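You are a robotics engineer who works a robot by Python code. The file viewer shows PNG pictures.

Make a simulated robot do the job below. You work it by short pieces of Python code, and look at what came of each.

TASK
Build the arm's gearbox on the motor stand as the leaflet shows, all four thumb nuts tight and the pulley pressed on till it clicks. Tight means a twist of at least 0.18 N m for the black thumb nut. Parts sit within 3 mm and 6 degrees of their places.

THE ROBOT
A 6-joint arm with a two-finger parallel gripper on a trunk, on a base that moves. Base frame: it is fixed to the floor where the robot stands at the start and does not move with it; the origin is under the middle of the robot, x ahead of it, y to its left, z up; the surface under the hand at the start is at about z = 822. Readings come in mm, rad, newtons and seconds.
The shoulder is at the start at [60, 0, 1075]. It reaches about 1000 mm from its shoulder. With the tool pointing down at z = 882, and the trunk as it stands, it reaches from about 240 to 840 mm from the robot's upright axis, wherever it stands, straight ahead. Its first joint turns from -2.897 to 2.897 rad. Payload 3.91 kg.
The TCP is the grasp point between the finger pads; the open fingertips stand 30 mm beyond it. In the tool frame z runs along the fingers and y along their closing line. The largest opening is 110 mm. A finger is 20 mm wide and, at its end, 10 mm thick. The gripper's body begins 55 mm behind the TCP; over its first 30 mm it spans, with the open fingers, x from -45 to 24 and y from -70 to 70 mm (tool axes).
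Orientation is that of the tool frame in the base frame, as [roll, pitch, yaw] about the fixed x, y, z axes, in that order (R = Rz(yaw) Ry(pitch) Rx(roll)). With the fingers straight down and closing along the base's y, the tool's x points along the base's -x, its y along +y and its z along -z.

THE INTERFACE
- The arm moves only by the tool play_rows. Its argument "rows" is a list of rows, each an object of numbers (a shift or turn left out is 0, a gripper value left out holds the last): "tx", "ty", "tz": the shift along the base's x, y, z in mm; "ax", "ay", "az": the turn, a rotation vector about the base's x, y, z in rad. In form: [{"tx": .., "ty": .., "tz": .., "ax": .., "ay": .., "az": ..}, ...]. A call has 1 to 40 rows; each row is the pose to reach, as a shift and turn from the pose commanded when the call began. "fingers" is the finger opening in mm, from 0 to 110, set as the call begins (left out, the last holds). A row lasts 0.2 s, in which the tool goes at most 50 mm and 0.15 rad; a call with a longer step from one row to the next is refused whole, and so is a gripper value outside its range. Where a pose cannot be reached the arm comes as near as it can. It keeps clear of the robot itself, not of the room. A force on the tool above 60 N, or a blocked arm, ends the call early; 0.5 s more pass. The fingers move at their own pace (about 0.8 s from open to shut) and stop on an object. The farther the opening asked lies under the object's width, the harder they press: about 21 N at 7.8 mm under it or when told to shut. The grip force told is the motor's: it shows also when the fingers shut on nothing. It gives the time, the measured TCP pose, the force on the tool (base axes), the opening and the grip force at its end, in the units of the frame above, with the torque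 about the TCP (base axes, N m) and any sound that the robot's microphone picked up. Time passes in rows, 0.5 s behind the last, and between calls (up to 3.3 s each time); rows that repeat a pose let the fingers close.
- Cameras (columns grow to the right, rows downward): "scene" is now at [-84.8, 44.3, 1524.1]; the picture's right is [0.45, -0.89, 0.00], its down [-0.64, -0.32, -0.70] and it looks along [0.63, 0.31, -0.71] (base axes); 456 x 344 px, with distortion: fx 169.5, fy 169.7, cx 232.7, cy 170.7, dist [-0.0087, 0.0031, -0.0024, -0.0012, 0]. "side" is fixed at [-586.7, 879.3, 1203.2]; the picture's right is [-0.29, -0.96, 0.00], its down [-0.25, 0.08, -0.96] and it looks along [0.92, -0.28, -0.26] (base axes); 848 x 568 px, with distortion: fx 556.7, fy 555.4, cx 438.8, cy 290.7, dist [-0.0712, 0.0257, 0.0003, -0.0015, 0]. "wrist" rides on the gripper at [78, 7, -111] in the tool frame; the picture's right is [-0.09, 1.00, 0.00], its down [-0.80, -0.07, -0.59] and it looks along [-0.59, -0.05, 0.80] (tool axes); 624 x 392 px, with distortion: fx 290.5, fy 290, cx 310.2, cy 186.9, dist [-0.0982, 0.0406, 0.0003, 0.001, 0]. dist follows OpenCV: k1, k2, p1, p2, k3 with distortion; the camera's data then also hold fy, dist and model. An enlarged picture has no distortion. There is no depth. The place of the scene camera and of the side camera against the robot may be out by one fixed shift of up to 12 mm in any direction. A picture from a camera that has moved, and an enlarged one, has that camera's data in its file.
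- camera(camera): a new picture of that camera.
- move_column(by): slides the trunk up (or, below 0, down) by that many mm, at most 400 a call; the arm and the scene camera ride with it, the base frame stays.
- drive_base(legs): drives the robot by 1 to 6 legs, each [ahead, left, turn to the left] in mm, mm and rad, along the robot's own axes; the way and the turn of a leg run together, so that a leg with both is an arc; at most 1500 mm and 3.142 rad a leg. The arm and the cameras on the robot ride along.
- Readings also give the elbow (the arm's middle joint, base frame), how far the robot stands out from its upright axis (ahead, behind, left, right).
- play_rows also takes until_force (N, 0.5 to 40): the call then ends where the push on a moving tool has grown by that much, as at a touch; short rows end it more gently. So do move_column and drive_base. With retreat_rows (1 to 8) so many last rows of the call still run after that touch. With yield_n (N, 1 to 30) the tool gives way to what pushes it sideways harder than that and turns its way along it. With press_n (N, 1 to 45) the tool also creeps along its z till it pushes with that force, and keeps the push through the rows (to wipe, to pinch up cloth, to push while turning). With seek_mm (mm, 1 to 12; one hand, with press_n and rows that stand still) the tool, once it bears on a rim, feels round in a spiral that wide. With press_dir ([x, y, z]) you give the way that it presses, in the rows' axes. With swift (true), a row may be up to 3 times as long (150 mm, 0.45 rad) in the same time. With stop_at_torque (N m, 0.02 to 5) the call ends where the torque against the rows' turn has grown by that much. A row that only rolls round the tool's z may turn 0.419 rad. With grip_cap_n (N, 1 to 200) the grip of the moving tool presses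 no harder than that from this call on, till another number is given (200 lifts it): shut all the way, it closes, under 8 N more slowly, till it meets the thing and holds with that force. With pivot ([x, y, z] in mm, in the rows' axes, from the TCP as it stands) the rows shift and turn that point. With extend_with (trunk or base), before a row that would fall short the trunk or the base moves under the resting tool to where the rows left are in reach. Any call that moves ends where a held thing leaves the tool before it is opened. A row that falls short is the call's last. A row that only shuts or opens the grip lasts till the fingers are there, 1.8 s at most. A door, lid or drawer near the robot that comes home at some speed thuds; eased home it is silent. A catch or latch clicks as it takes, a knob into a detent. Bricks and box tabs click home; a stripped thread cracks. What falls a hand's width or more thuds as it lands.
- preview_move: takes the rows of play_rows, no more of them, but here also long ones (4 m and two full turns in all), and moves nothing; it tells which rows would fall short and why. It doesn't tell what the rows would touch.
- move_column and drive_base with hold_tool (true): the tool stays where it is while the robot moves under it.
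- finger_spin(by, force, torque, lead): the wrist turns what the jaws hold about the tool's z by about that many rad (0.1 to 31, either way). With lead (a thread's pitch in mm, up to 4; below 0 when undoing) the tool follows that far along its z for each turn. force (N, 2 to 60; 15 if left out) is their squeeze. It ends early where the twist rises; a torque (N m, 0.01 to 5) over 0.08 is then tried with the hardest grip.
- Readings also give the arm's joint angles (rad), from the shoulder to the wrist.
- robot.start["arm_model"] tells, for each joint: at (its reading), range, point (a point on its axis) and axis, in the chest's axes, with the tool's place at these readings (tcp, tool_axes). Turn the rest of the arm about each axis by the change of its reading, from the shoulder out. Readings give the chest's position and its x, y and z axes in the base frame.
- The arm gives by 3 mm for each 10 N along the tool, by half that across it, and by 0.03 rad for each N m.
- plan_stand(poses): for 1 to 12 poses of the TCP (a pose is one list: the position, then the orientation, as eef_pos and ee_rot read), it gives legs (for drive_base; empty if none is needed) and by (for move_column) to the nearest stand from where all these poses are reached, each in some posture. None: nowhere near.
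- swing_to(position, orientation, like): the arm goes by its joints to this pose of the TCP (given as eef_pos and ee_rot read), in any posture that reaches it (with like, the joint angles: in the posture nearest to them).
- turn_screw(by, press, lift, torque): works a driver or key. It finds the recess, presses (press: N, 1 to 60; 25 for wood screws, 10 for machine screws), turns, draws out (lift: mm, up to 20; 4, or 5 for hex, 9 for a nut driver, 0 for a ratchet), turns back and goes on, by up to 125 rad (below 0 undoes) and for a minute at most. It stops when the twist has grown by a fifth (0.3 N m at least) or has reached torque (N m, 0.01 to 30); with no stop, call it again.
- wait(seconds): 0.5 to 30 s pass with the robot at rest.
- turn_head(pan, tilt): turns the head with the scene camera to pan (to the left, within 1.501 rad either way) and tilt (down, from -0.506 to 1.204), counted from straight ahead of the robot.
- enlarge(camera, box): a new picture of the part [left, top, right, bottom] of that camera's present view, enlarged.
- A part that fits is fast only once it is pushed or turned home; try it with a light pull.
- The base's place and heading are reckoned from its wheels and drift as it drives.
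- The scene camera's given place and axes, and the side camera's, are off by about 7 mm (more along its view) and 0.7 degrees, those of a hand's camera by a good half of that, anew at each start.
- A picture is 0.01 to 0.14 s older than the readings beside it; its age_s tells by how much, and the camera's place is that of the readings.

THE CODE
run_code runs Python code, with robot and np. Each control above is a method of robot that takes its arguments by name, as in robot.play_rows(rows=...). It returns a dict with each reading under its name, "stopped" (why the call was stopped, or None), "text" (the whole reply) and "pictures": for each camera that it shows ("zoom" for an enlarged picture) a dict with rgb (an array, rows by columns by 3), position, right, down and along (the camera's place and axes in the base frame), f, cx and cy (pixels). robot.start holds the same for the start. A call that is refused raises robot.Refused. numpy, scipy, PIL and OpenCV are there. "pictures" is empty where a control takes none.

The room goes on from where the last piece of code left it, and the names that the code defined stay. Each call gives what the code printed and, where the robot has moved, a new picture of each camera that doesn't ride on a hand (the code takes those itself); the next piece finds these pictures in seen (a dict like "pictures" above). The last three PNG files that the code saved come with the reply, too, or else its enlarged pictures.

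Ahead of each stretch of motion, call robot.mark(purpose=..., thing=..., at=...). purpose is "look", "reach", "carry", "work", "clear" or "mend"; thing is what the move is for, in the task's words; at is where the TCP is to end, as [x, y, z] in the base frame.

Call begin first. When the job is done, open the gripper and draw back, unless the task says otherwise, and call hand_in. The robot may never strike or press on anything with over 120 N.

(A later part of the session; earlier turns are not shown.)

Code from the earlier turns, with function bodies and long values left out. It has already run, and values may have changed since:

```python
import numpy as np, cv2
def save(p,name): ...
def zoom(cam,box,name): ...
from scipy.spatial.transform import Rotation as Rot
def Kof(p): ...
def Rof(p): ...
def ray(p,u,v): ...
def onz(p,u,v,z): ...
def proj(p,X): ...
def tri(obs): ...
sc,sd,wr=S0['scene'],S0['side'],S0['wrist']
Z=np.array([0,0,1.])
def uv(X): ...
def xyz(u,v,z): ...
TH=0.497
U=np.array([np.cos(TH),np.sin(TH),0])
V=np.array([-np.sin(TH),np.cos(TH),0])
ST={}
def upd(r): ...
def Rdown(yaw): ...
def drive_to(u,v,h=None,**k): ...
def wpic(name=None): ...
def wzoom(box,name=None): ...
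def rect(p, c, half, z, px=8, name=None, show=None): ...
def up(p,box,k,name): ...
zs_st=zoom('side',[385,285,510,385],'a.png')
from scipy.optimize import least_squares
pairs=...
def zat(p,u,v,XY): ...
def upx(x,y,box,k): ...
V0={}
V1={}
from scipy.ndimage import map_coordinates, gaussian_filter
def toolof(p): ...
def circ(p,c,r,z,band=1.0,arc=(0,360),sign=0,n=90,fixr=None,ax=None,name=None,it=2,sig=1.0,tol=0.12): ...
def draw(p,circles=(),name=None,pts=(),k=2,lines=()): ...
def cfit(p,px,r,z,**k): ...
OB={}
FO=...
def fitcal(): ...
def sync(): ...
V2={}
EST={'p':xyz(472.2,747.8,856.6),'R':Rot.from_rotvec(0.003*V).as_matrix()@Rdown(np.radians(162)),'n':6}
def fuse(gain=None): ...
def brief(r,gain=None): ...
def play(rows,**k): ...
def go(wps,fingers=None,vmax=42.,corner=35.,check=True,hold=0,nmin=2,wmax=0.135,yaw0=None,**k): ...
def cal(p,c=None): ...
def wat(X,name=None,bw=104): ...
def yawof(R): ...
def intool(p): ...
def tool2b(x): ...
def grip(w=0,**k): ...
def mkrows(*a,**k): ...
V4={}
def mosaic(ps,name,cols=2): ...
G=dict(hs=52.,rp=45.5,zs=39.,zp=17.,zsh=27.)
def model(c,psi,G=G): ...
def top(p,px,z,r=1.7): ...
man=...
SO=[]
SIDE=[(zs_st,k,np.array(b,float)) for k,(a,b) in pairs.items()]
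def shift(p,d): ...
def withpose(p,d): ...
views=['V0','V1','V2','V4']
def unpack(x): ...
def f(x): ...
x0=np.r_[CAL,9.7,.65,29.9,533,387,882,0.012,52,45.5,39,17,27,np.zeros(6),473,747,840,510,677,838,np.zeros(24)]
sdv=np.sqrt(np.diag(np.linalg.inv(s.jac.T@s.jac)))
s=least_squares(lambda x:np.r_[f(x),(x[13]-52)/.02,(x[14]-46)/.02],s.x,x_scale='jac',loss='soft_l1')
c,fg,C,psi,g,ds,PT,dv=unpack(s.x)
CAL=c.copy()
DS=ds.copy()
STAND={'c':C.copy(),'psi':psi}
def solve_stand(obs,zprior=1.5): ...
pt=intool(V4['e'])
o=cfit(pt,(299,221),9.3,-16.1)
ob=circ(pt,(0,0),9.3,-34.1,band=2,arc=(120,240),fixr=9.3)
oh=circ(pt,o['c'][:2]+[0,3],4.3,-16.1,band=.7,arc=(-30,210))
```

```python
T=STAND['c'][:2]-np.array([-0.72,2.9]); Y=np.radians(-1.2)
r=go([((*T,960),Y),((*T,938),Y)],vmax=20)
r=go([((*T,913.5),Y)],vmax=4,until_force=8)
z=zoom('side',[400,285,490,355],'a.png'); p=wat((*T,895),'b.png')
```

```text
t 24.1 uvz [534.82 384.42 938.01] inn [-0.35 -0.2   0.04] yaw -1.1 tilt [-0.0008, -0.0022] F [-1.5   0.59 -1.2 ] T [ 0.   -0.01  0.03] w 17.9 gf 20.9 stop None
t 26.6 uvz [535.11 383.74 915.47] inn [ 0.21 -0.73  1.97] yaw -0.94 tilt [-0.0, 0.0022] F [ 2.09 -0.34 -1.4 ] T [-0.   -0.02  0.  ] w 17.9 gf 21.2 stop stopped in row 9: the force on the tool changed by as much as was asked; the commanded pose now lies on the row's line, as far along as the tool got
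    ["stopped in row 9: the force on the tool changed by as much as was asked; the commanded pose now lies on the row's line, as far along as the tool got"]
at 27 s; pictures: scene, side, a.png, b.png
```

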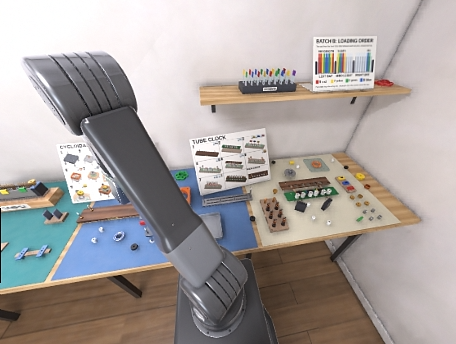

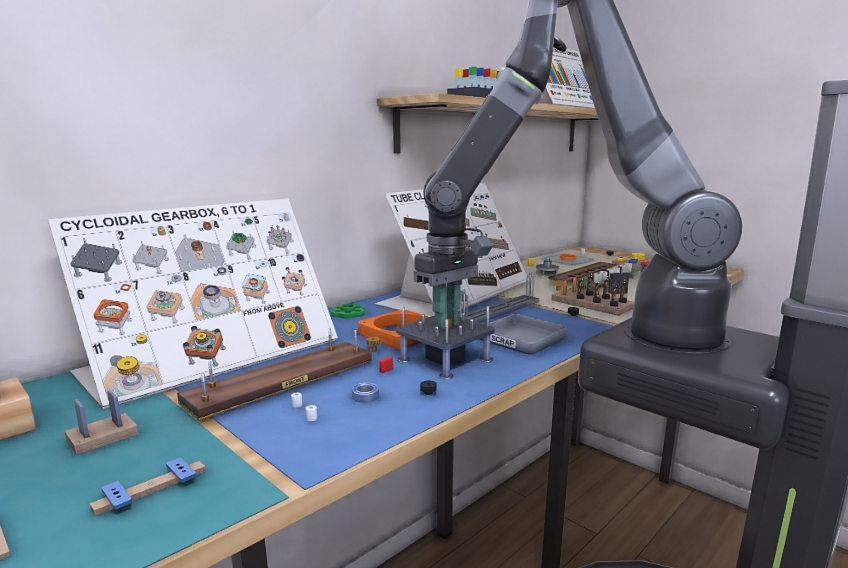

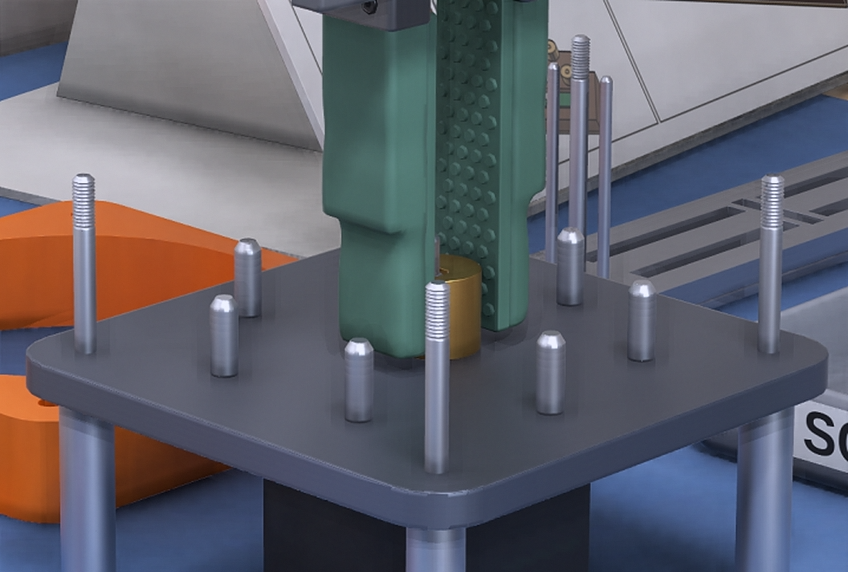

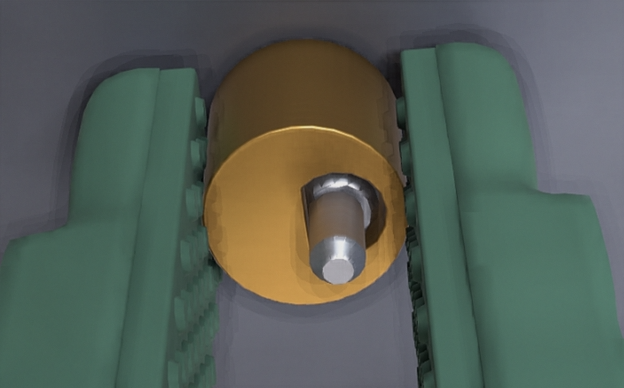

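```python
print(uv(onz(intool(p),338,271,-7.3)))
sdc=shift(sd,DS); scn=seen['scene']
zs1=shift(zoom('side',[365,80,645,165],'a.png'),DS); zc1=zoom('scene',[190,60,420,135],'b.png')
z_r1=zoom('scene',[255,145,405,240],'c.png')
for n,px,z in [('nut4',(55,79),836),('w7',(128,92),840),('carrier',(104,108),845),('cover',(184,85),836),('w5',(234,73),840),('nut3',(274,94),836),('pulley',(318,120),838),('bush',(339,151),836),('w6',(162,205),840),('w3',(176,245),840),('w4',(222,260),840),('clip',(111,80),842)]:
    print(n,uv(onz(z_r1,*px,z)))
print('green',uv(onz(scn,183,175,832)),uv(onz(sdc,348,311,832)))
for n,(u,v) in dict(ecc=(281,447),w2=(311,418),carrier=(547,272),w3=(647,294),w4=(670,291),w5=(581,253),nut3=(610,255),pulley=(638,259),bush=(659,263)).items():
    print(n,uv(onz(sdc,u,v,822)))
```

```text
[-0.35  2.74 -7.3 ]
nut4 [ 917.4  -228.08  836.  ]
w7 [ 849.13 -365.69  840.  ]
carrier [ 801.68 -292.26  845.  ]
cover [ 860.06 -499.21  836.  ]
w5 [ 880.7  -626.78  840.  ]
nut3 [ 806.1  -673.86  836.  ]
pulley [ 717.63 -707.69  838.  ]
bush [ 635.93 -689.76  836.  ]
w6 [ 558.4  -298.01  840.  ]
w3 [ 481.89 -283.35  840.  ]
w4 [ 447.52 -340.22  840.  ]
clip [ 890.67 -344.56  842.  ]
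green [868.71 353.35 832.  ] [867.64 354.27 832.  ]
ecc [470.64 749.21 822.  ]
w2 [510.96 678.91 822.  ]
carrier [ 807.68 -333.71  822.  ]
w3 [ 479.51 -309.74  822.  ]
w4 [ 449.47 -384.82  822.  ]
w5 [ 897.23 -678.17  822.  ]
nut3 [ 807.08 -722.05  822.  ]
pulley [ 705.79 -729.2   822.  ]
bush [ 626.78 -718.6   822.  ]
at 27 s; pictures: a.png, b.png, c.png
```

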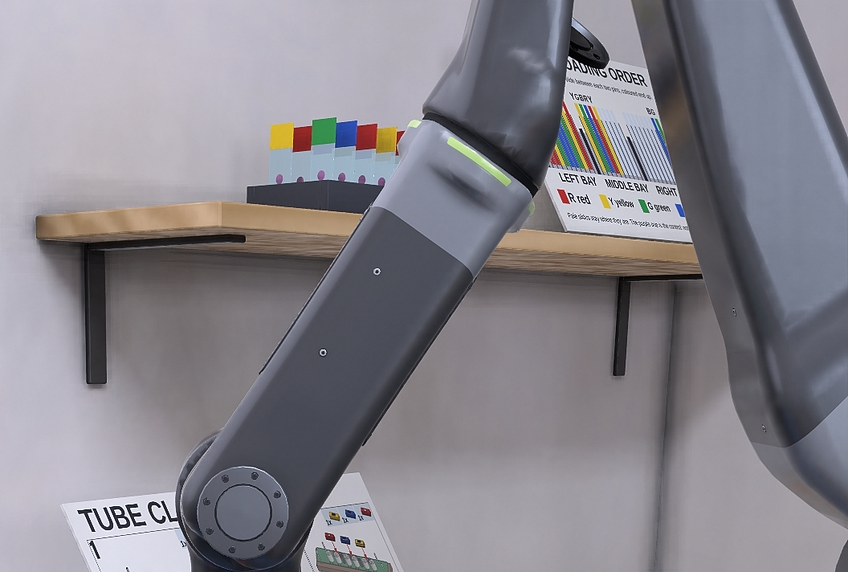

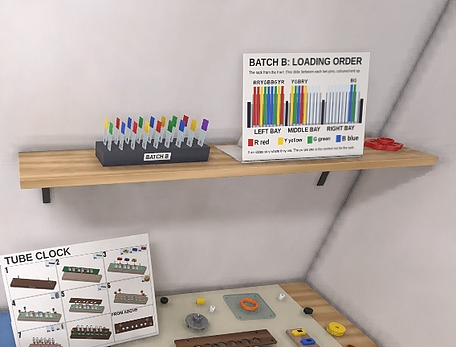

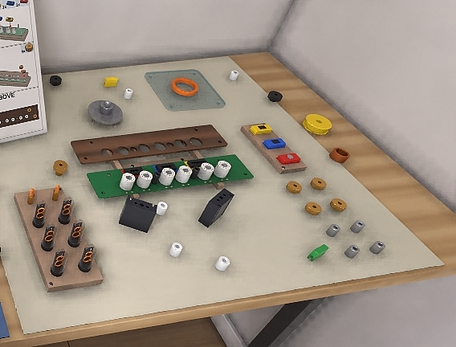

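```python
for n,a,b in [('shelf front-left top',(220,201),(21,180)),('shelf back-left top',(37,216),(19,152)),('bracket1 bottom',(96,383),(47,202)),('bracket2 bottom',(619,375),(320,184))]:
    X,e=tri([(zs1,*a),(zc1,*b)]); print(n,uv(X),e)
print('table corners',uv(onz(z_r1,270,52,822)),uv(onz(scn,421,219,822)),uv(onz(scn,420,222,822)),uv(onz(z_r1,380,195,822)))
print('wall/floor',uv(onz(scn,347,283,0)),uv(onz(scn,385,340,0)))
print(ST['r']['text'])
```

```text
shelf front-left top [ 754.29  187.96 1300.15] [1.95, 1.95]
shelf back-left top [ 948.2   194.22 1299.3 ] [1.56, 1.56]
bracket1 bottom [ 948.72  136.52 1173.79] [2.33, 2.33]
bracket2 bottom [ 950.01 -648.36 1179.52] [6.97, 6.97]
table corners [ 966.73 -780.17  822.  ] [ 407.47 -803.78  822.  ] [ 393.89 -783.46  822.  ] [ 540.39 -700.94  822.  ]
wall/floor [ 361.75 -788.74    0.  ] [  35.16 -830.19    0.  ]
time: 26.6
eef_pos: [286.9, 593.6, 915.9]
ee_rot: [3.14, -0.001, -2.661]
wrist_force: [2.0, 0.7, -1.4]
torque: [0.01, -0.02, 0.0]
width: 17.9
finger_force: 21.2
joint angles: [-0.738, 0.651, 0.0, 1.902, 0.002, 0.588, 0.77]
elbow: [172.0, 461.6, 1448.1]
joints allow a turn about the tool's z of: [2.094, -3.665]
trunk travel left (down, up): [-490.0, 50.0]
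robot x, y, heading: [56.1, 221.5, 0.509]
stands out: [435.0, 280.0, 316.0, 280.0]
chest position: [52.8, 224.8, 1074.9]
chest axes: [[0.8717, 0.4901, -0.0009], [-0.4901, 0.8717, -0.0009], [0.0003, 0.0012, 1.0]]
head pan, tilt: [-0.148, 0.723]
stopped in row 9: the force on the tool changed by as much as was asked; the commanded pose now lies on the row's line, as far along as the tool got
at 27 s; pictures: none, as the robot has not moved
```

```python
def drive_to(u,v,h=None,**k):
    x,y,th=ST['base']; b0=ST['base'].copy(); h=th if h is None else h
    d=xyz(u,v,0)[:2]-np.array([x,y]); c,s=np.cos(th),np.sin(th); d=np.array([c*d[0]+s*d[1],-s*d[0]+c*d[1]])
    a=h-th
    if abs(a)>0.02:
        M=np.array([[np.sin(a)/a,-(1-np.cos(a))/a],[(1-np.cos(a))/a,np.sin(a)/a]]); d=np.linalg.solve(M,d)
    else: a=0.
    r=upd(robot.drive_base(legs=[[float(d[0]),float(d[1]),float(a)]],**k)); b1=ST['base']
    Rz=Rot.from_euler('z',b1[2]-b0[2]).as_matrix(); EST['p']=Rz@(EST['p']-[*b0[:2],0])+[*b1[:2],0]; EST['R']=Rz@EST['R']; EST['n']=2
    brief(r); print('base uv',uv([*ST['base'][:2],0]),round(ST['base'][2]-TH,4)); return r
def here(): return uv(ST['p'])
robot.mark(purpose='clear',thing='eccentric (brass cam)',at=xyz(*here()[:2],1010).tolist())
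r=grip(34)
h=here(); r=go([((h[0],h[1],1010),0)],fingers=46)
p=wat(STAND['c']+[0,0,15],'a.png')
robot.mark(purpose='reach',thing='bush (copper ring)',at=xyz(630,-695,856).tolist())
r=drive_to(155,-100)
z=zoom('scene',[235,150,385,245],'b.png')
print(uv(onz(z,339,151,836)))
```

```text
t 27.4 uvz [534.94 384.25 915.28] inn [-0.35  1.02 -0.39] yaw -0.93 tilt [-0.0009, 0.0008] F [ 0.15 -0.77  0.3 ] T [ 0.03 -0.01  0.01] w 33.7 gf 0.0 stop None
    ['mean force: [1.17, -0.2, 0.17]']
t 28.9 uvz [ 534.99  384.12 1010.15] inn [ 0.17 -0.38  0.44] yaw -0.47 tilt [-0.0004, -0.0001] F [ 0.07 -0.72 -0.3 ] T [-0.03 -0.05  0.01] w 46.1 gf 0.1 stop None
t 30.9 uvz [ 538.09  118.24 1009.82] inn [ 2.13 -5.22 -0.32] yaw -0.66 tilt [-0.0007, -0.0] F [1.27 0.45 0.3 ] T [-0.04  0.01  0.02] w 46.1 gf 0.1 stop None
base uv [156.05 -93.18   0.  ] 0.013
[ 617.63 -819.49  836.  ]
at 31 s; pictures: scene, side, a.png, b.png
```

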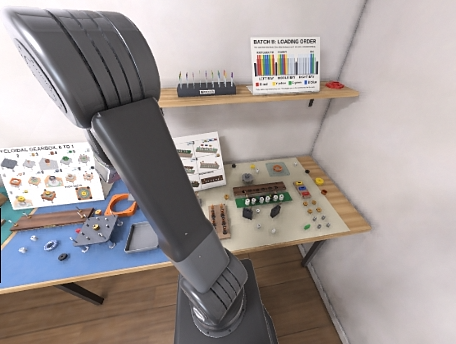

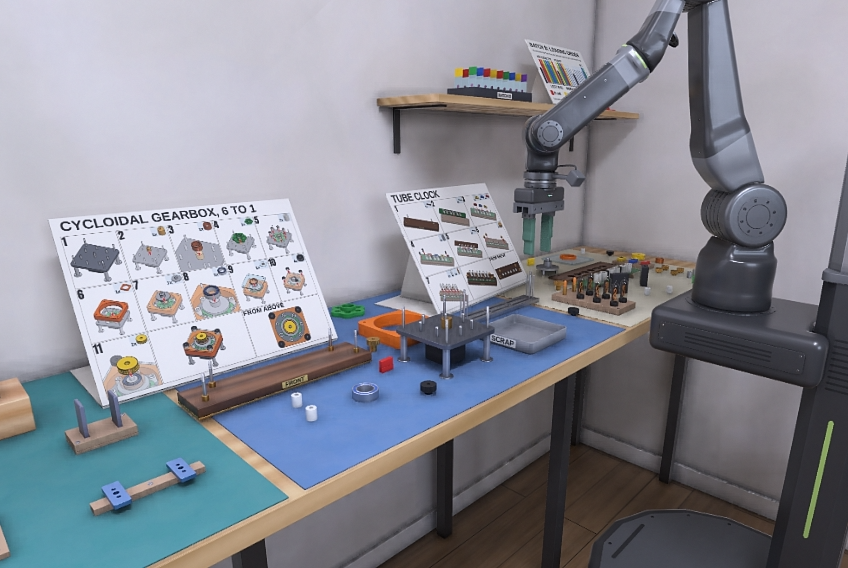

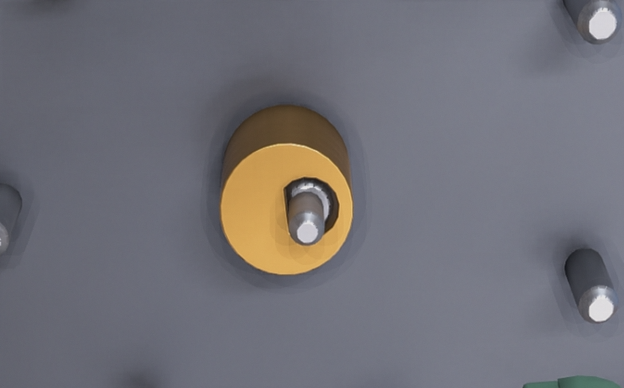

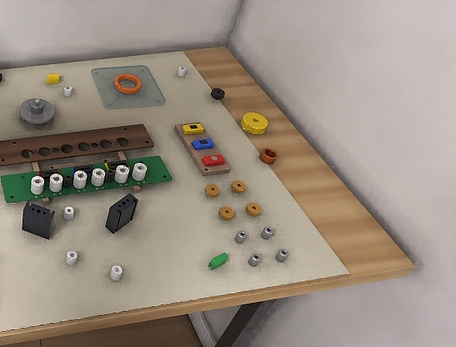

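```python
ECC0=cfit(p,(287,209),9.3,899.1)
B=uv(onz(z,268,152,836)); print(B, uv(onz(z,414,265,822)), uv(onz(z,226,47,822)))
Y=np.radians(-40)
r=go([((560,-450,1010),np.radians(-30)),((B[0]-3,B[1]+5,925),Y)],corner=120)
p=wpic('a.png'); pb=wat(B,'b.png')
```

```text
{'c': array([534.78, 383.96, 899.1 ]), 'r': np.float64(9.35), 'rms': np.float64(0.04), 'inl': np.float64(1.0), 'px': array([286.22, 210.21])}
[ 632.95 -689.72  836.  ] [ 399.79 -798.3   822.  ] [ 963.31 -780.25  822.  ]
t 36.3 uvz [ 630.13 -683.63  924.85] inn [ 0.37  2.17 -0.3 ] yaw -39.86 tilt [0.0004, -0.0007] F [ 0.85 -0.12  0.6 ] T [ 0.02 -0.02 -0.01] w 46.1 gf 0.1 stop None
at 36 s; pictures: scene, side, a.png, b.png
```

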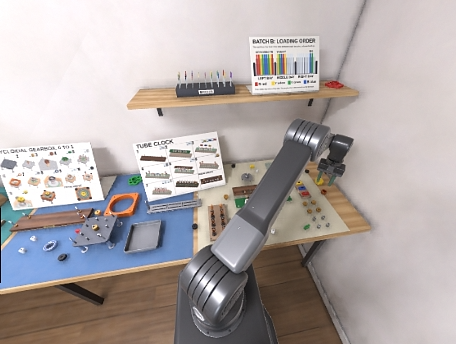

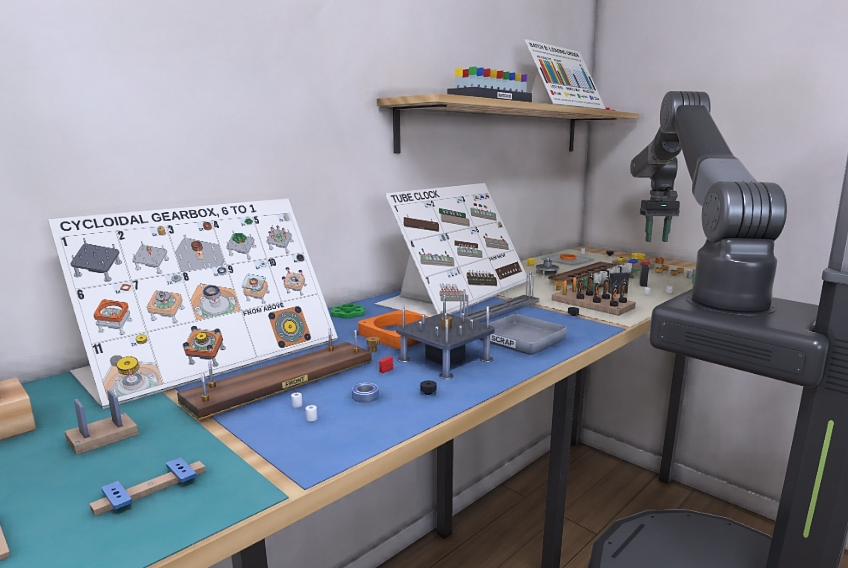

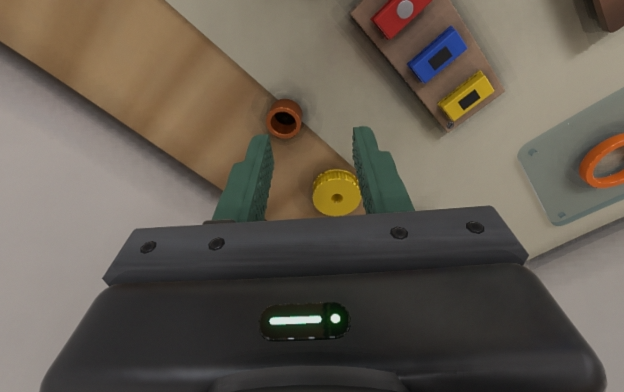

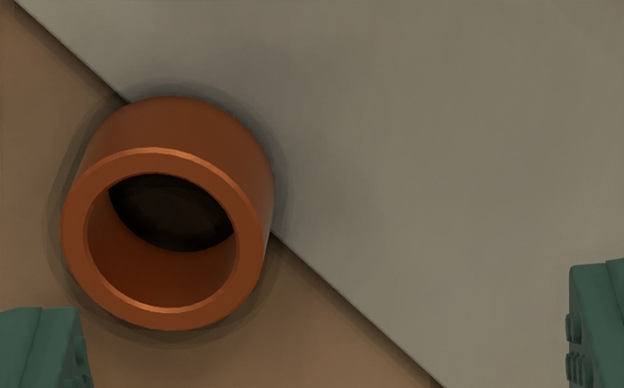

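```python
def cyl(p,px,r,h,z0=822.,band=1.5,name=None,half=55):
    """top circle + near bottom arc of a standing cylinder -> centre, radius, height"""
    q=cal(p); ot=circ(q,uv(onz(q,*px,z0+h)),r,z0+h,band=band); d=uv(q['position'])[:2]-ot['c'][:2]; a=np.degrees(np.arctan2(d[1],d[0]))
    ob=circ(q,ot['c'],ot['r'],z0,band=band+.5,arc=(a-half,a+half),fixr=ot['r'])
    n=d/np.linalg.norm(d); slope=np.linalg.norm(d)/(q['position'][2]-z0-h); dh=((ob['c']-ot['c'])[:2]@n)/slope
    print('top',ot['c'],round(ot['r'],2),round(ot['inl'],2),'bottom',ob['c'],round(ob['inl'],2),'height->',round(h+dh,2))
    if name: draw(q,[(ot['c'],ot['r']),(ob['c'],ob['r'])],name)
    return ot,ob
ot,ob=cyl(pb,(162,242),13,16,name='a.png'); oi=circ(cal(pb),ot['c'],9.7,838); print(oi)
pp=wzoom([285,160,389,225],'b.png'); print(uv(onz(cal(pp),312,225,838)))
pc=wzoom([470,80,624,235],'c.png')
```

```text
top [ 622.77 -707.25  838.  ] 12.77 0.59 bottom [ 622.76 -706.09  822.  ] 0.85 height-> 18.11
{'c': array([ 623.01, -707.24,  838.  ]), 'r': np.float64(9.51752191215431), 'rms': 0.18164572796968684, 'inl': 0.9111111111111111, 'px': array([161.81, 242.08])}
[ 706.8  -727.21  838.  ]
at 36 s; pictures: a.png, b.png, c.png
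```

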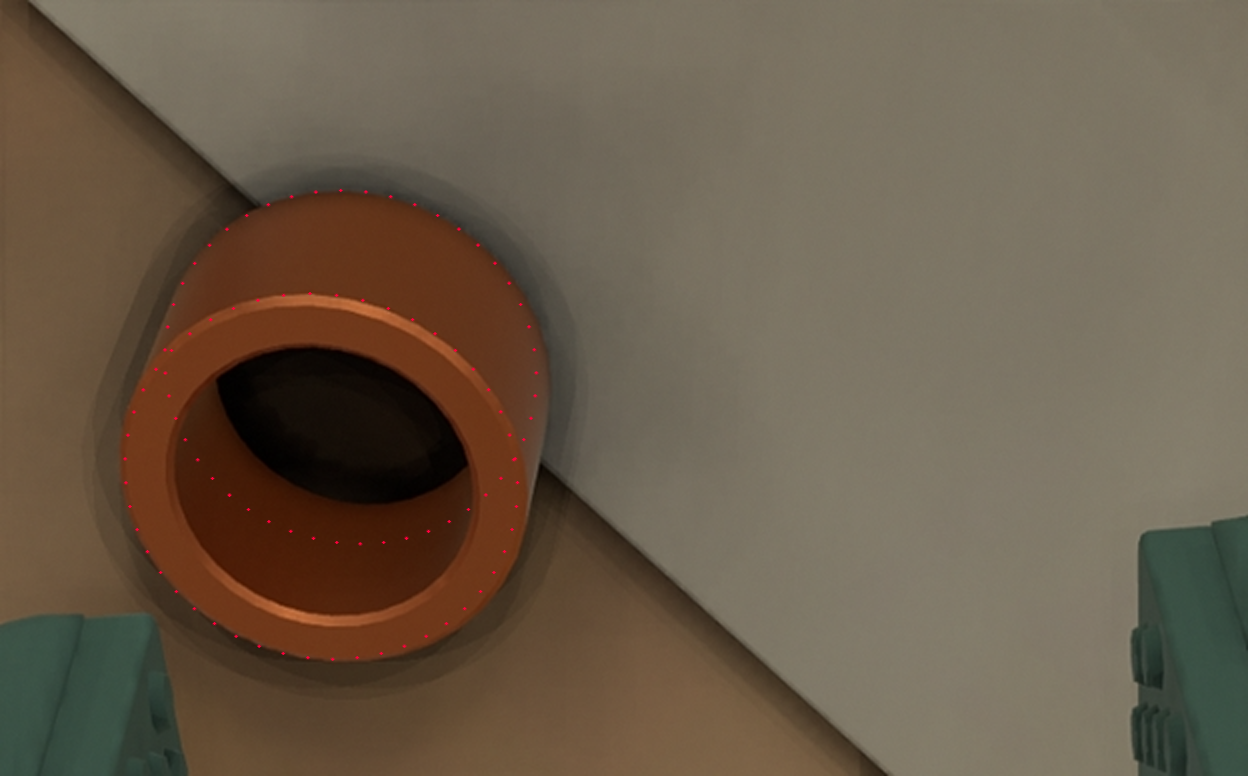

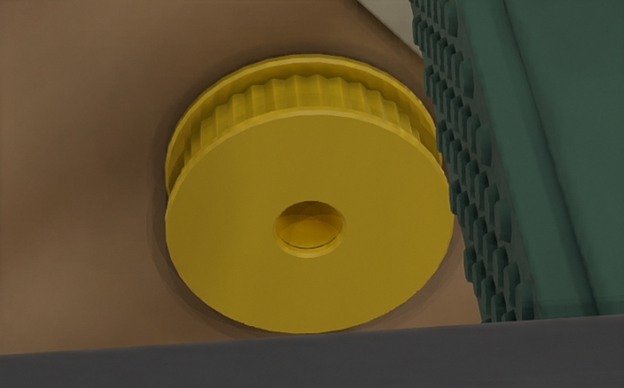

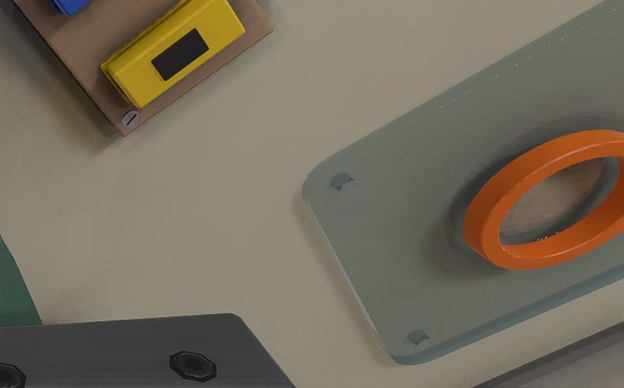

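```python
print(uv(onz(cal(p),0,63,822)),uv(onz(cal(p),220,188,822)))
B=np.array([622.8,-706.3])
r=go([((*B,885),Y),((*B,856),Y)],vmax=25)
pb=wat((*B,835)); ot,ob=cyl(intool(pb),proj(intool(pb),xyz(0,0,-16.5))[0],12.8,17.5,z0=-34,band=2.5,name='a.png')
```

```text
[ 439.73 -827.45  822.  ] [ 628.32 -807.13  822.  ]
t 37.6 uvz [ 622.88 -706.43  856.2 ] inn [ 0.24 -0.4   0.61] yaw -40.11 tilt [-0.0002, 0.0] F [-0.65  0.69  0.  ] T [-0.   -0.04 -0.02] w 46.1 gf 0.1 stop None
top [ -2.23   0.89 -16.5 ] 12.91 0.63 bottom [ -0.99   1.   -34.  ] 0.85 height-> 15.4
at 38 s; pictures: scene, side, a.png
```

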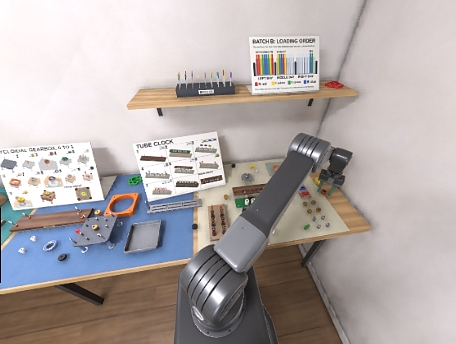

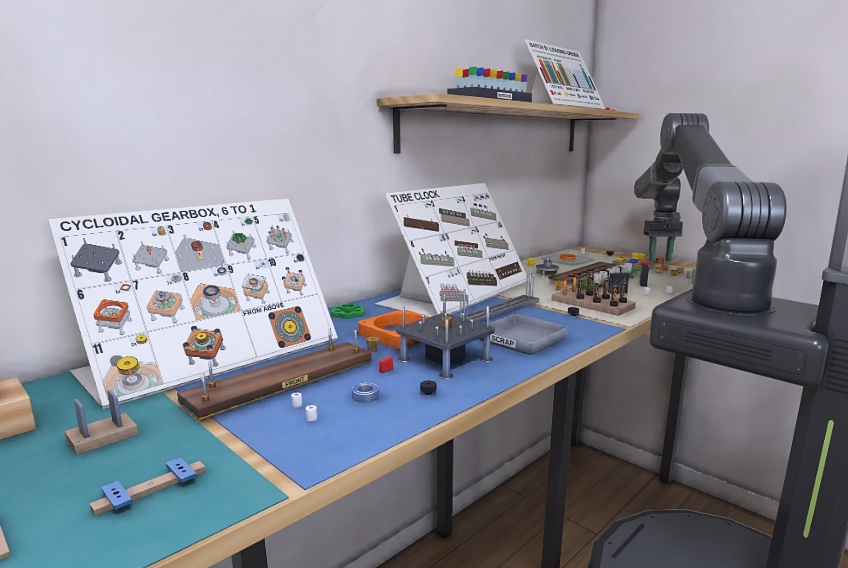

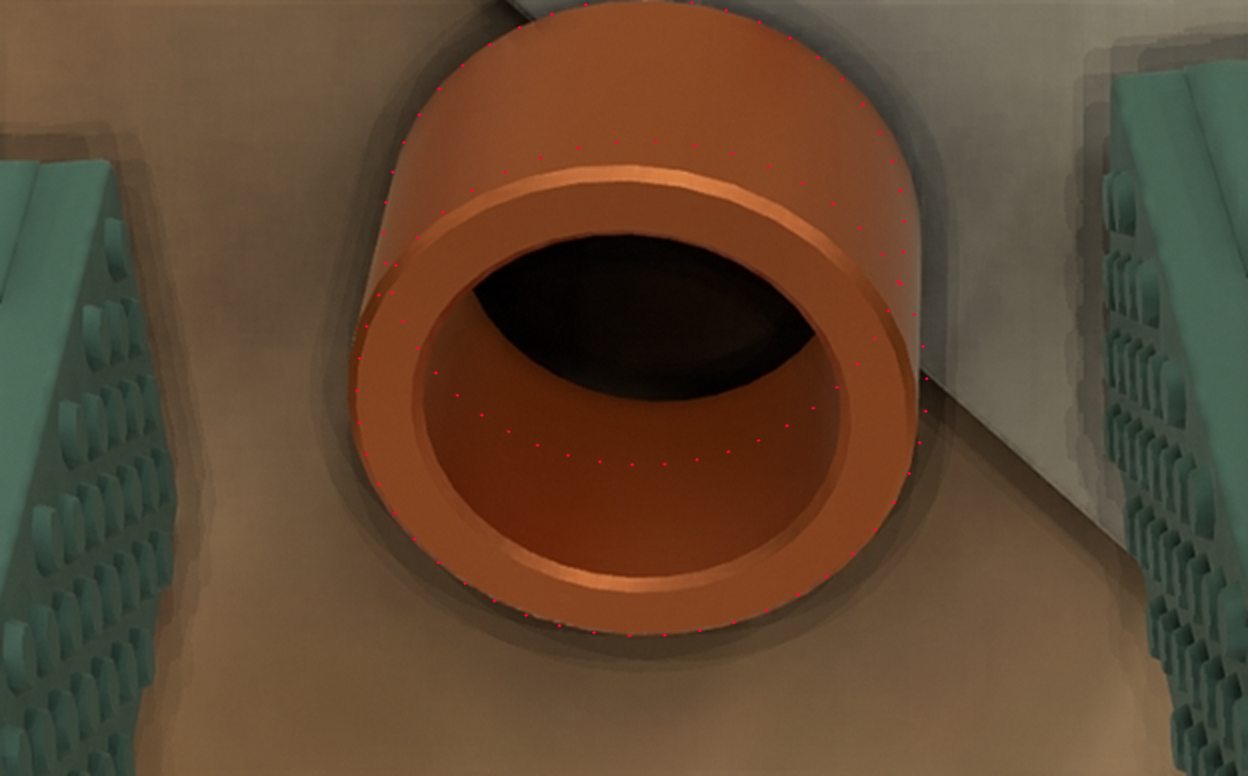

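```python
def locate(keys=None,name=None,zprior=1.5,search=0):
    """find the stand from pin and stud tops seen by the hand camera now"""
    M=model(STAND['c'],STAND['psi']); full=cal(wpic()); obs=[]; ims=[]
    for k in (keys or M):
        q=proj(full,xyz(*M[k]))[0]
        if not(6<q[0]<618 and 5<q[1]<205): continue
        p=wat(M[k]); c=cal(p); r={'s':1.5,'p':1.85}[k[0]] if k!='sh' else 1.42; X=M[k].copy()
        if search:
            im=rect(c,X,search+3,X[2],8).astype(float).mean(-1); n=im.shape[0]; yy,xx=np.mgrid[-24:25,-24:25]/8.; rr=np.hypot(xx,yy)
            ker=(rr<r)/(rr<r).sum()-((rr>r+.15)&(rr<r+1.1))/((rr>r+.15)&(rr<r+1.1)).sum(); sc_=cv2.filter2D(im,-1,ker)[24:-24,24:-24]; i,j=np.unravel_index(sc_.argmax(),sc_.shape)
            X[0]+=search-(i+.5)/8; X[1]+=search-(j+.5)/8
        try: o=circ(c,X,r,X[2],band=.7,sign=-1,n=40,sig=.8)
        except Exception: continue
        if o['inl']>.6 and abs(o['r']-r)<.25: obs.append((p,k,o['px']))
        x,y=proj(c,xyz(*o['c']))[0]; im=np.pad(draw(c,[(o['c'],o['r'])],k=1),((80,80),(80,80),(0,0))); x=int(np.clip(x,0,623));y=int(np.clip(y,0,387)); ims.append(im[y:y+160,x:x+160])
    if name: mosaic(ims,name,cols=6)
    if len(obs)<3: print('only',[o[1] for o in obs]); return obs
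    solve_stand(obs,zprior); return obs
r=grip(0); ZG=here()[2]
pg=wzoom([258,112,362,177]); 
robot.mark(purpose='carry',thing='bush (copper ring)',at=xyz(534.8,384,915).tolist())
r=go([((622.8,-706.3,960),Y),((560,-400,1010),np.radians(-30)),((520,200,1000),np.radians(-3)),((535,384,978),0)],corner=90)
p=wpic('a.png'); ob_=locate(name='b.png',search=6)
```

```text
t 38.6 uvz [ 622.84 -706.69  856.38] inn [-0.16 -1.02  0.72] yaw -40.17 tilt [-0.0011, 0.0008] F [0. 0. 0.] T [-0.   -0.02  0.01] w 25.4 gf 21.2 stop None
    ['mean force: [-0.01, -0.22, 0.36]']
t 45.8 uvz [535.23 383.88 977.34] inn [ 0.92 -0.48 -2.63] yaw -0.11 tilt [-0.0004, -0.0004] F [ 0.38 -0.55 -0.3 ] T [0. 0. 0.] w 25.5 gf 20.9 stop None
stand [536.66 387.36 882.84] psi 0.67 {'sFL': 0.7, 'sBL': 1.4, 'p0': 0.2, 'p1': 0.7, 'p2': 0.4, 'p3': 0.1, 'p5': 44.9, 'p6': 0.2, 'sh': 0.4}
at 46 s; pictures: scene, side, a.png, b.png
```

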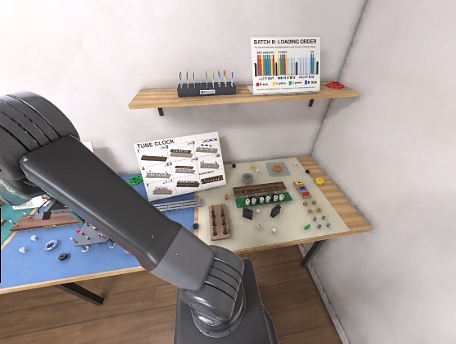

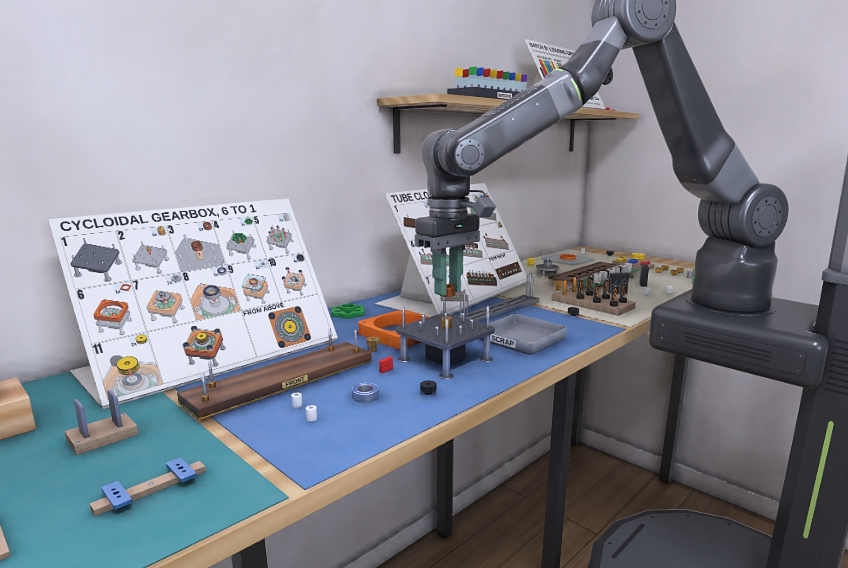

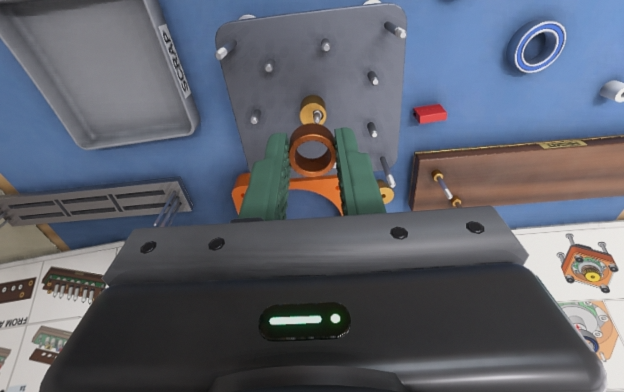

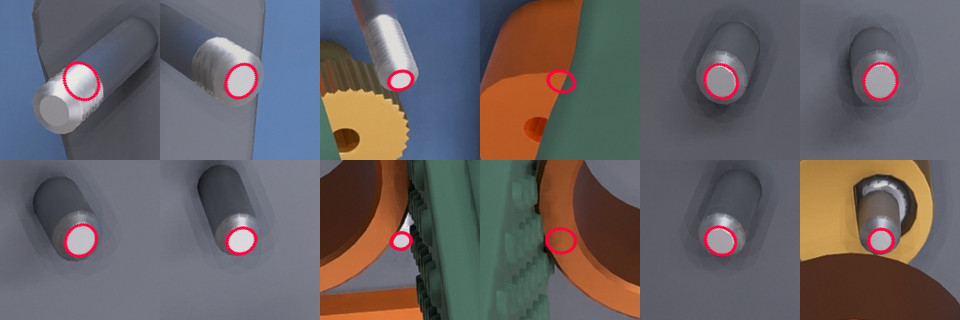

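```python
pe=wat(STAND['c']+[0,-3,18]); oe=circ(cal(pe),STAND['c'][:2]+[0,-3],9.35,STAND['c'][2]+18,arc=(70,290),band=1.2,name='a.png'); print(oe, oe['c']-STAND['c'])
ph=wzoom([258,112,362,177]); q=intool(ph); zb=-(ZG-822)
ob=circ(q,(-1,0),12.8,zb+.5,band=1.5,arc=(115,245),fixr=12.8); print(zb,ob)
for h in (15,16,17): o=circ(q,(-1,0),9.6,zb+h-.5,band=1.2,arc=(100,260)); o2=circ(q,(-1,0),12.8,zb+h-.5,band=1.,arc=[(-45,45),(120,240)]); print(h,o['c'],o['r'],o2['c'],o2['r'],o2['inl'])
draw(q,[(ob['c'],12.8),(o['c'],o['r']),(o2['c'],o2['r'])],'b.png');
```

```text
{'c': array([536.51, 384.52, 900.84]), 'r': np.float64(9.293720655502339), 'rms': 0.03477985200890611, 'inl': 1.0, 'px': array([311.61, 195.51])} [-0.15 -2.84 18.  ]
-34.382348261023935 {'c': array([  0.13,  -0.06, -33.88]), 'r': 12.8, 'rms': 0.1269421870868636, 'inl': 1.0, 'px': array([323.43, 186.05])}
15 [  1.06   0.07 -19.88] 9.845526285612433 [ -0.74   0.3  -19.88] 12.008274197011751 0.6346153846153846
16 [  0.54   0.12 -18.88] 9.83433029957155 [ -0.83   0.19 -18.88] 12.165761862992008 0.8076923076923077
17 [  0.03   0.2  -17.88] 9.840692556661342 [ -0.08   0.2  -17.88] 13.319504449892513 0.6153846153846154
at 46 s; pictures: a.png, b.png
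```

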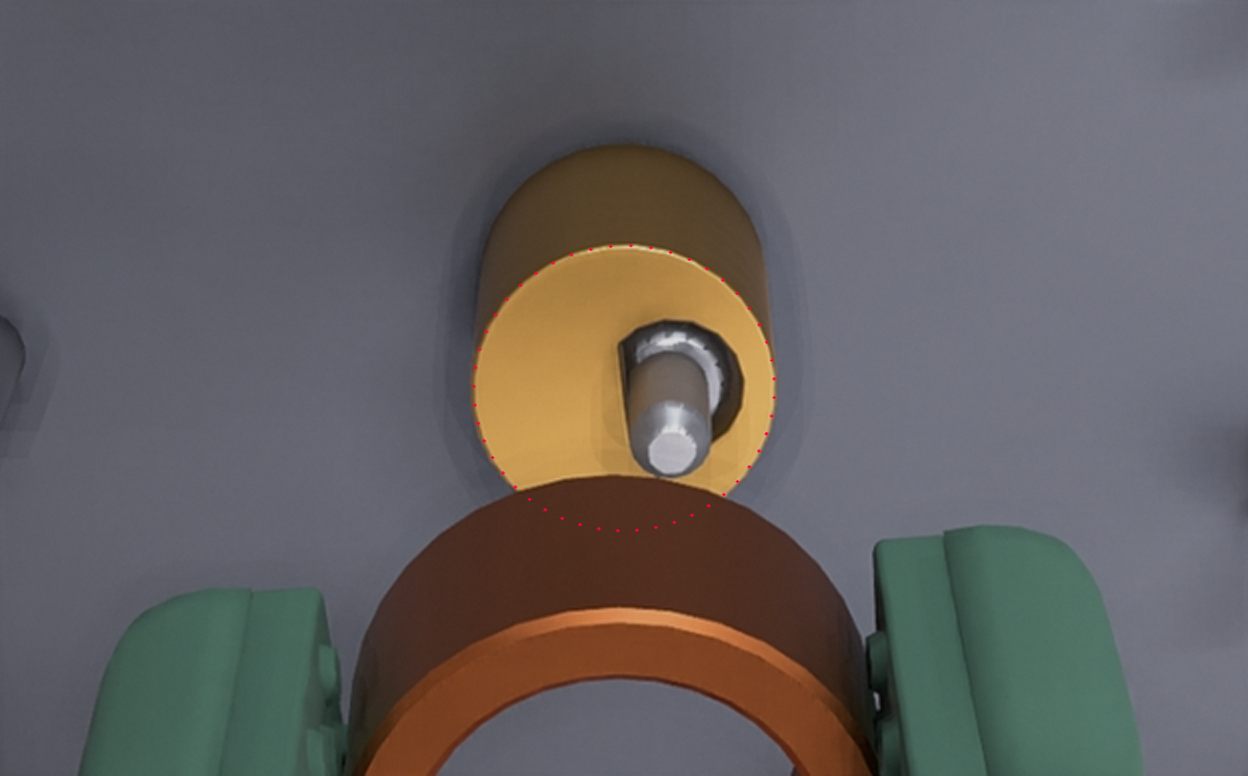

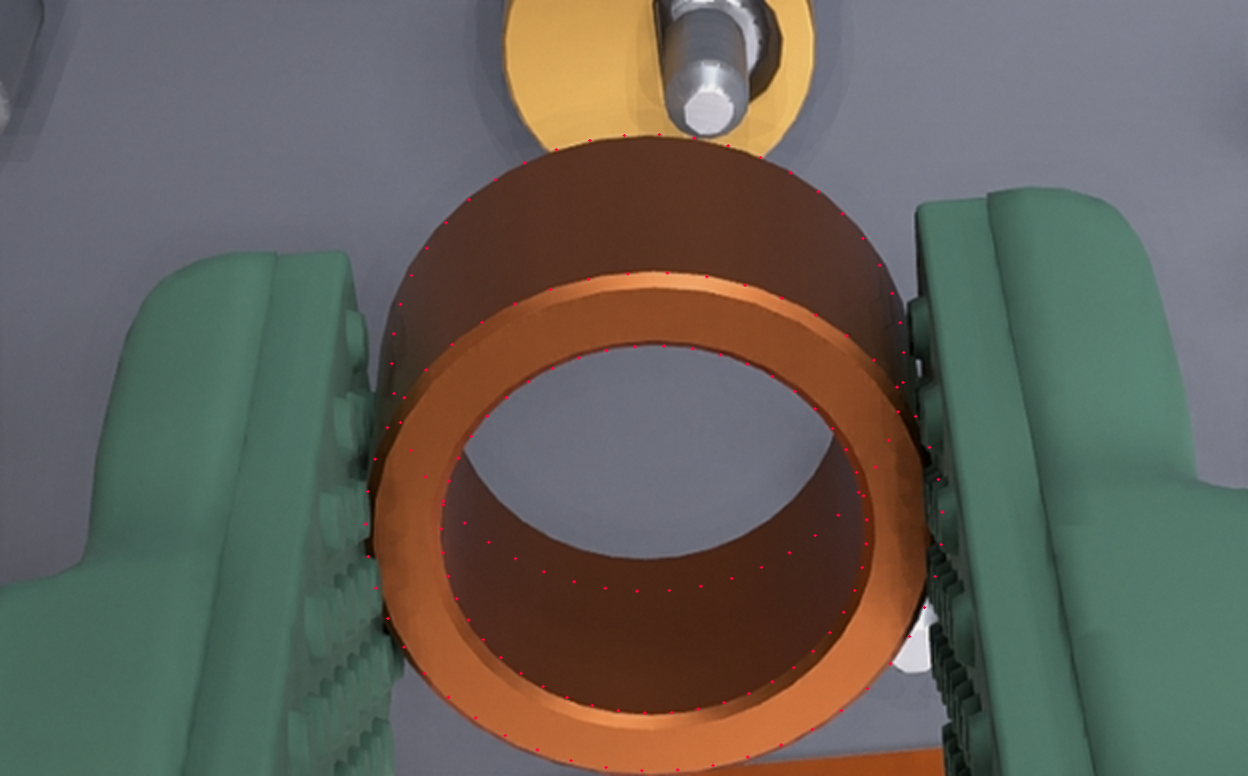

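```python
def edge_u(q,c,r,z,ang,band=1.2,half=25):
    """radial position of an edge around direction ang (deg), for a circle about c at height z"""
    im=np.asarray(q['rgb']).astype(float); im=np.stack([gaussian_filter(im[...,k],.8) for k in range(3)],-1)
    a=np.radians(np.linspace(ang-half,ang+half,21)); s=np.linspace(-band,band,97)
    X=(c[0]+np.cos(a)[:,None]*(r+s))[...,None]*U+(c[1]+np.sin(a)[:,None]*(r+s))[...,None]*V+z*Z
    px=proj(q,X.reshape(-1,3)).reshape(len(a),-1,2); val=np.stack([map_coordinates(im[...,j],[px[...,1],px[...,0]],order=1,mode='nearest') for j in range(3)],-1)
    g=np.linalg.norm(np.gradient(val,axis=1),axis=-1); return float(np.median(r+s[g.argmax(1)]))
c=(0.3,0.05)
print('bottom near outer',edge_u(q,c,13.2,zb+.4,180),'bottom far inner',edge_u(q,c,9.7,zb+.4,0,band=1.5))
for h in (15,16,17):
    print(h,'top near inner',edge_u(q,c,9.7,zb+h-.4,180,band=1.5),'top far outer',edge_u(q,c,13.2,zb+h-.4,0,half=15),'inner l/r',edge_u(q,c,9.7,zb+h-.4,90,band=.5,half=8),edge_u(q,c,9.7,zb+h-.4,-90,band=.5,half=8))
qq=intool(pb); o=circ(qq,(-1,.7),13.3,zb+15.6,band=.6,arc=(-110,110)); print(o)
print('before grip: outer near top',edge_u(qq,o['c'],13.3,zb+15.6,180,band=.4),'bottom near',edge_u(qq,o['c'],13.3,zb+.4,180,band=1.5),'bottom far inner',edge_u(qq,o['c'],9.7,zb+.4,0,band=1.5),'top near inner',edge_u(qq,o['c'],9.7,zb+15.6,180))
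zs=zoom('side',[420,265,480,335],'a.png')
```

```text
bottom near outer 12.85 bottom far inner 10.66875
15 top near inner 9.1375 top far outer 14.399999999999999 inner l/r 9.929166666666665 9.939583333333333
16 top near inner 9.66875 top far outer 13.75 inner l/r 9.866666666666665 9.835416666666665
17 top near inner 10.16875 top far outer 13.049999999999999 inner l/r 9.866666666666665 9.720833333333333
{'c': array([ -0.89,   0.78, -18.78]), 'r': np.float64(13.133772899890637), 'rms': 0.11765244885866166, 'inl': 0.8727272727272727, 'px': array([320.35, 199.94])}
before grip: outer near top 13.275 bottom near 12.95625 bottom far inner 9.075 top near inner 8.825
at 46 s; pictures: a.png
```

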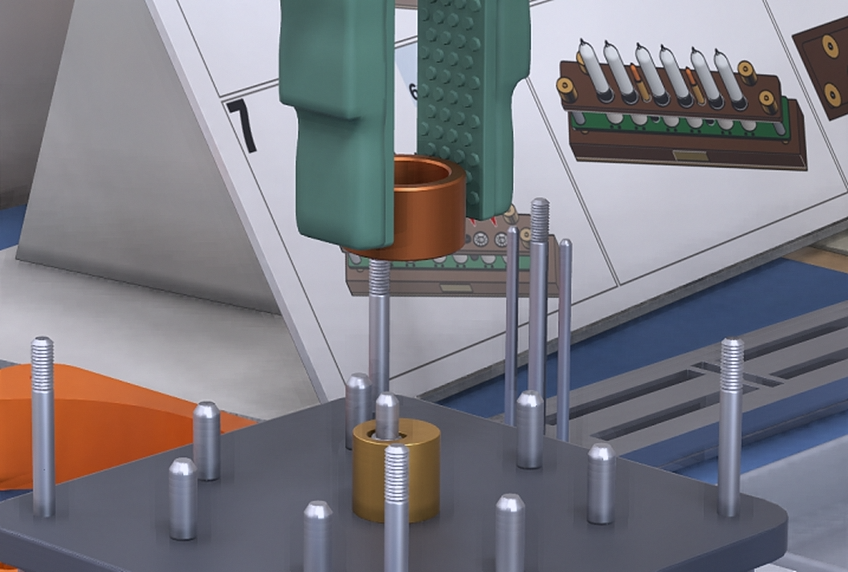

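```python
T=oe['c'][:2]-np.array([0.55,0.0]); zp=STAND['c'][2]
r=go([((*T,962),0),((*T,zp+34.4+21),0)],vmax=20)
zs=zoom('side',[420,285,480,335],'a.png')
r=go([((*T,zp+34.4-2),0)],vmax=4,until_force=8)
z=zoom('side',[400,285,490,355],'b.png'); p=wzoom([258,112,362,177],'c.png')
```

```text
t 47.0 uvz [535.84 384.55 937.9 ] inn [-0.51  0.09 -1.34] yaw 0.11 tilt [-0.0006, 0.0019] F [ 0.43 -0.46 -0.5 ] T [-0.05  0.01 -0.04] w 25.5 gf 21.3 stop None
t 48.4 uvz [535.55 384.32 934.07] inn [-0.41 -0.2  18.83] yaw 0.24 tilt [-0.0012, 0.004] F [-0.09  0.05  0.2 ] T [-0.01 -0.05  0.05] w 25.5 gf 20.7 stop stopped in row 5: the force on the tool changed by as much as was asked; the commanded pose now lies on the row's line, as far along as the tool got
    ["stopped in row 5: the force on the tool changed by as much as was asked; the commanded pose now lies on the row's line, as far along as the tool got"]
at 48 s; pictures: scene, side, a.png, b.png, c.png
```

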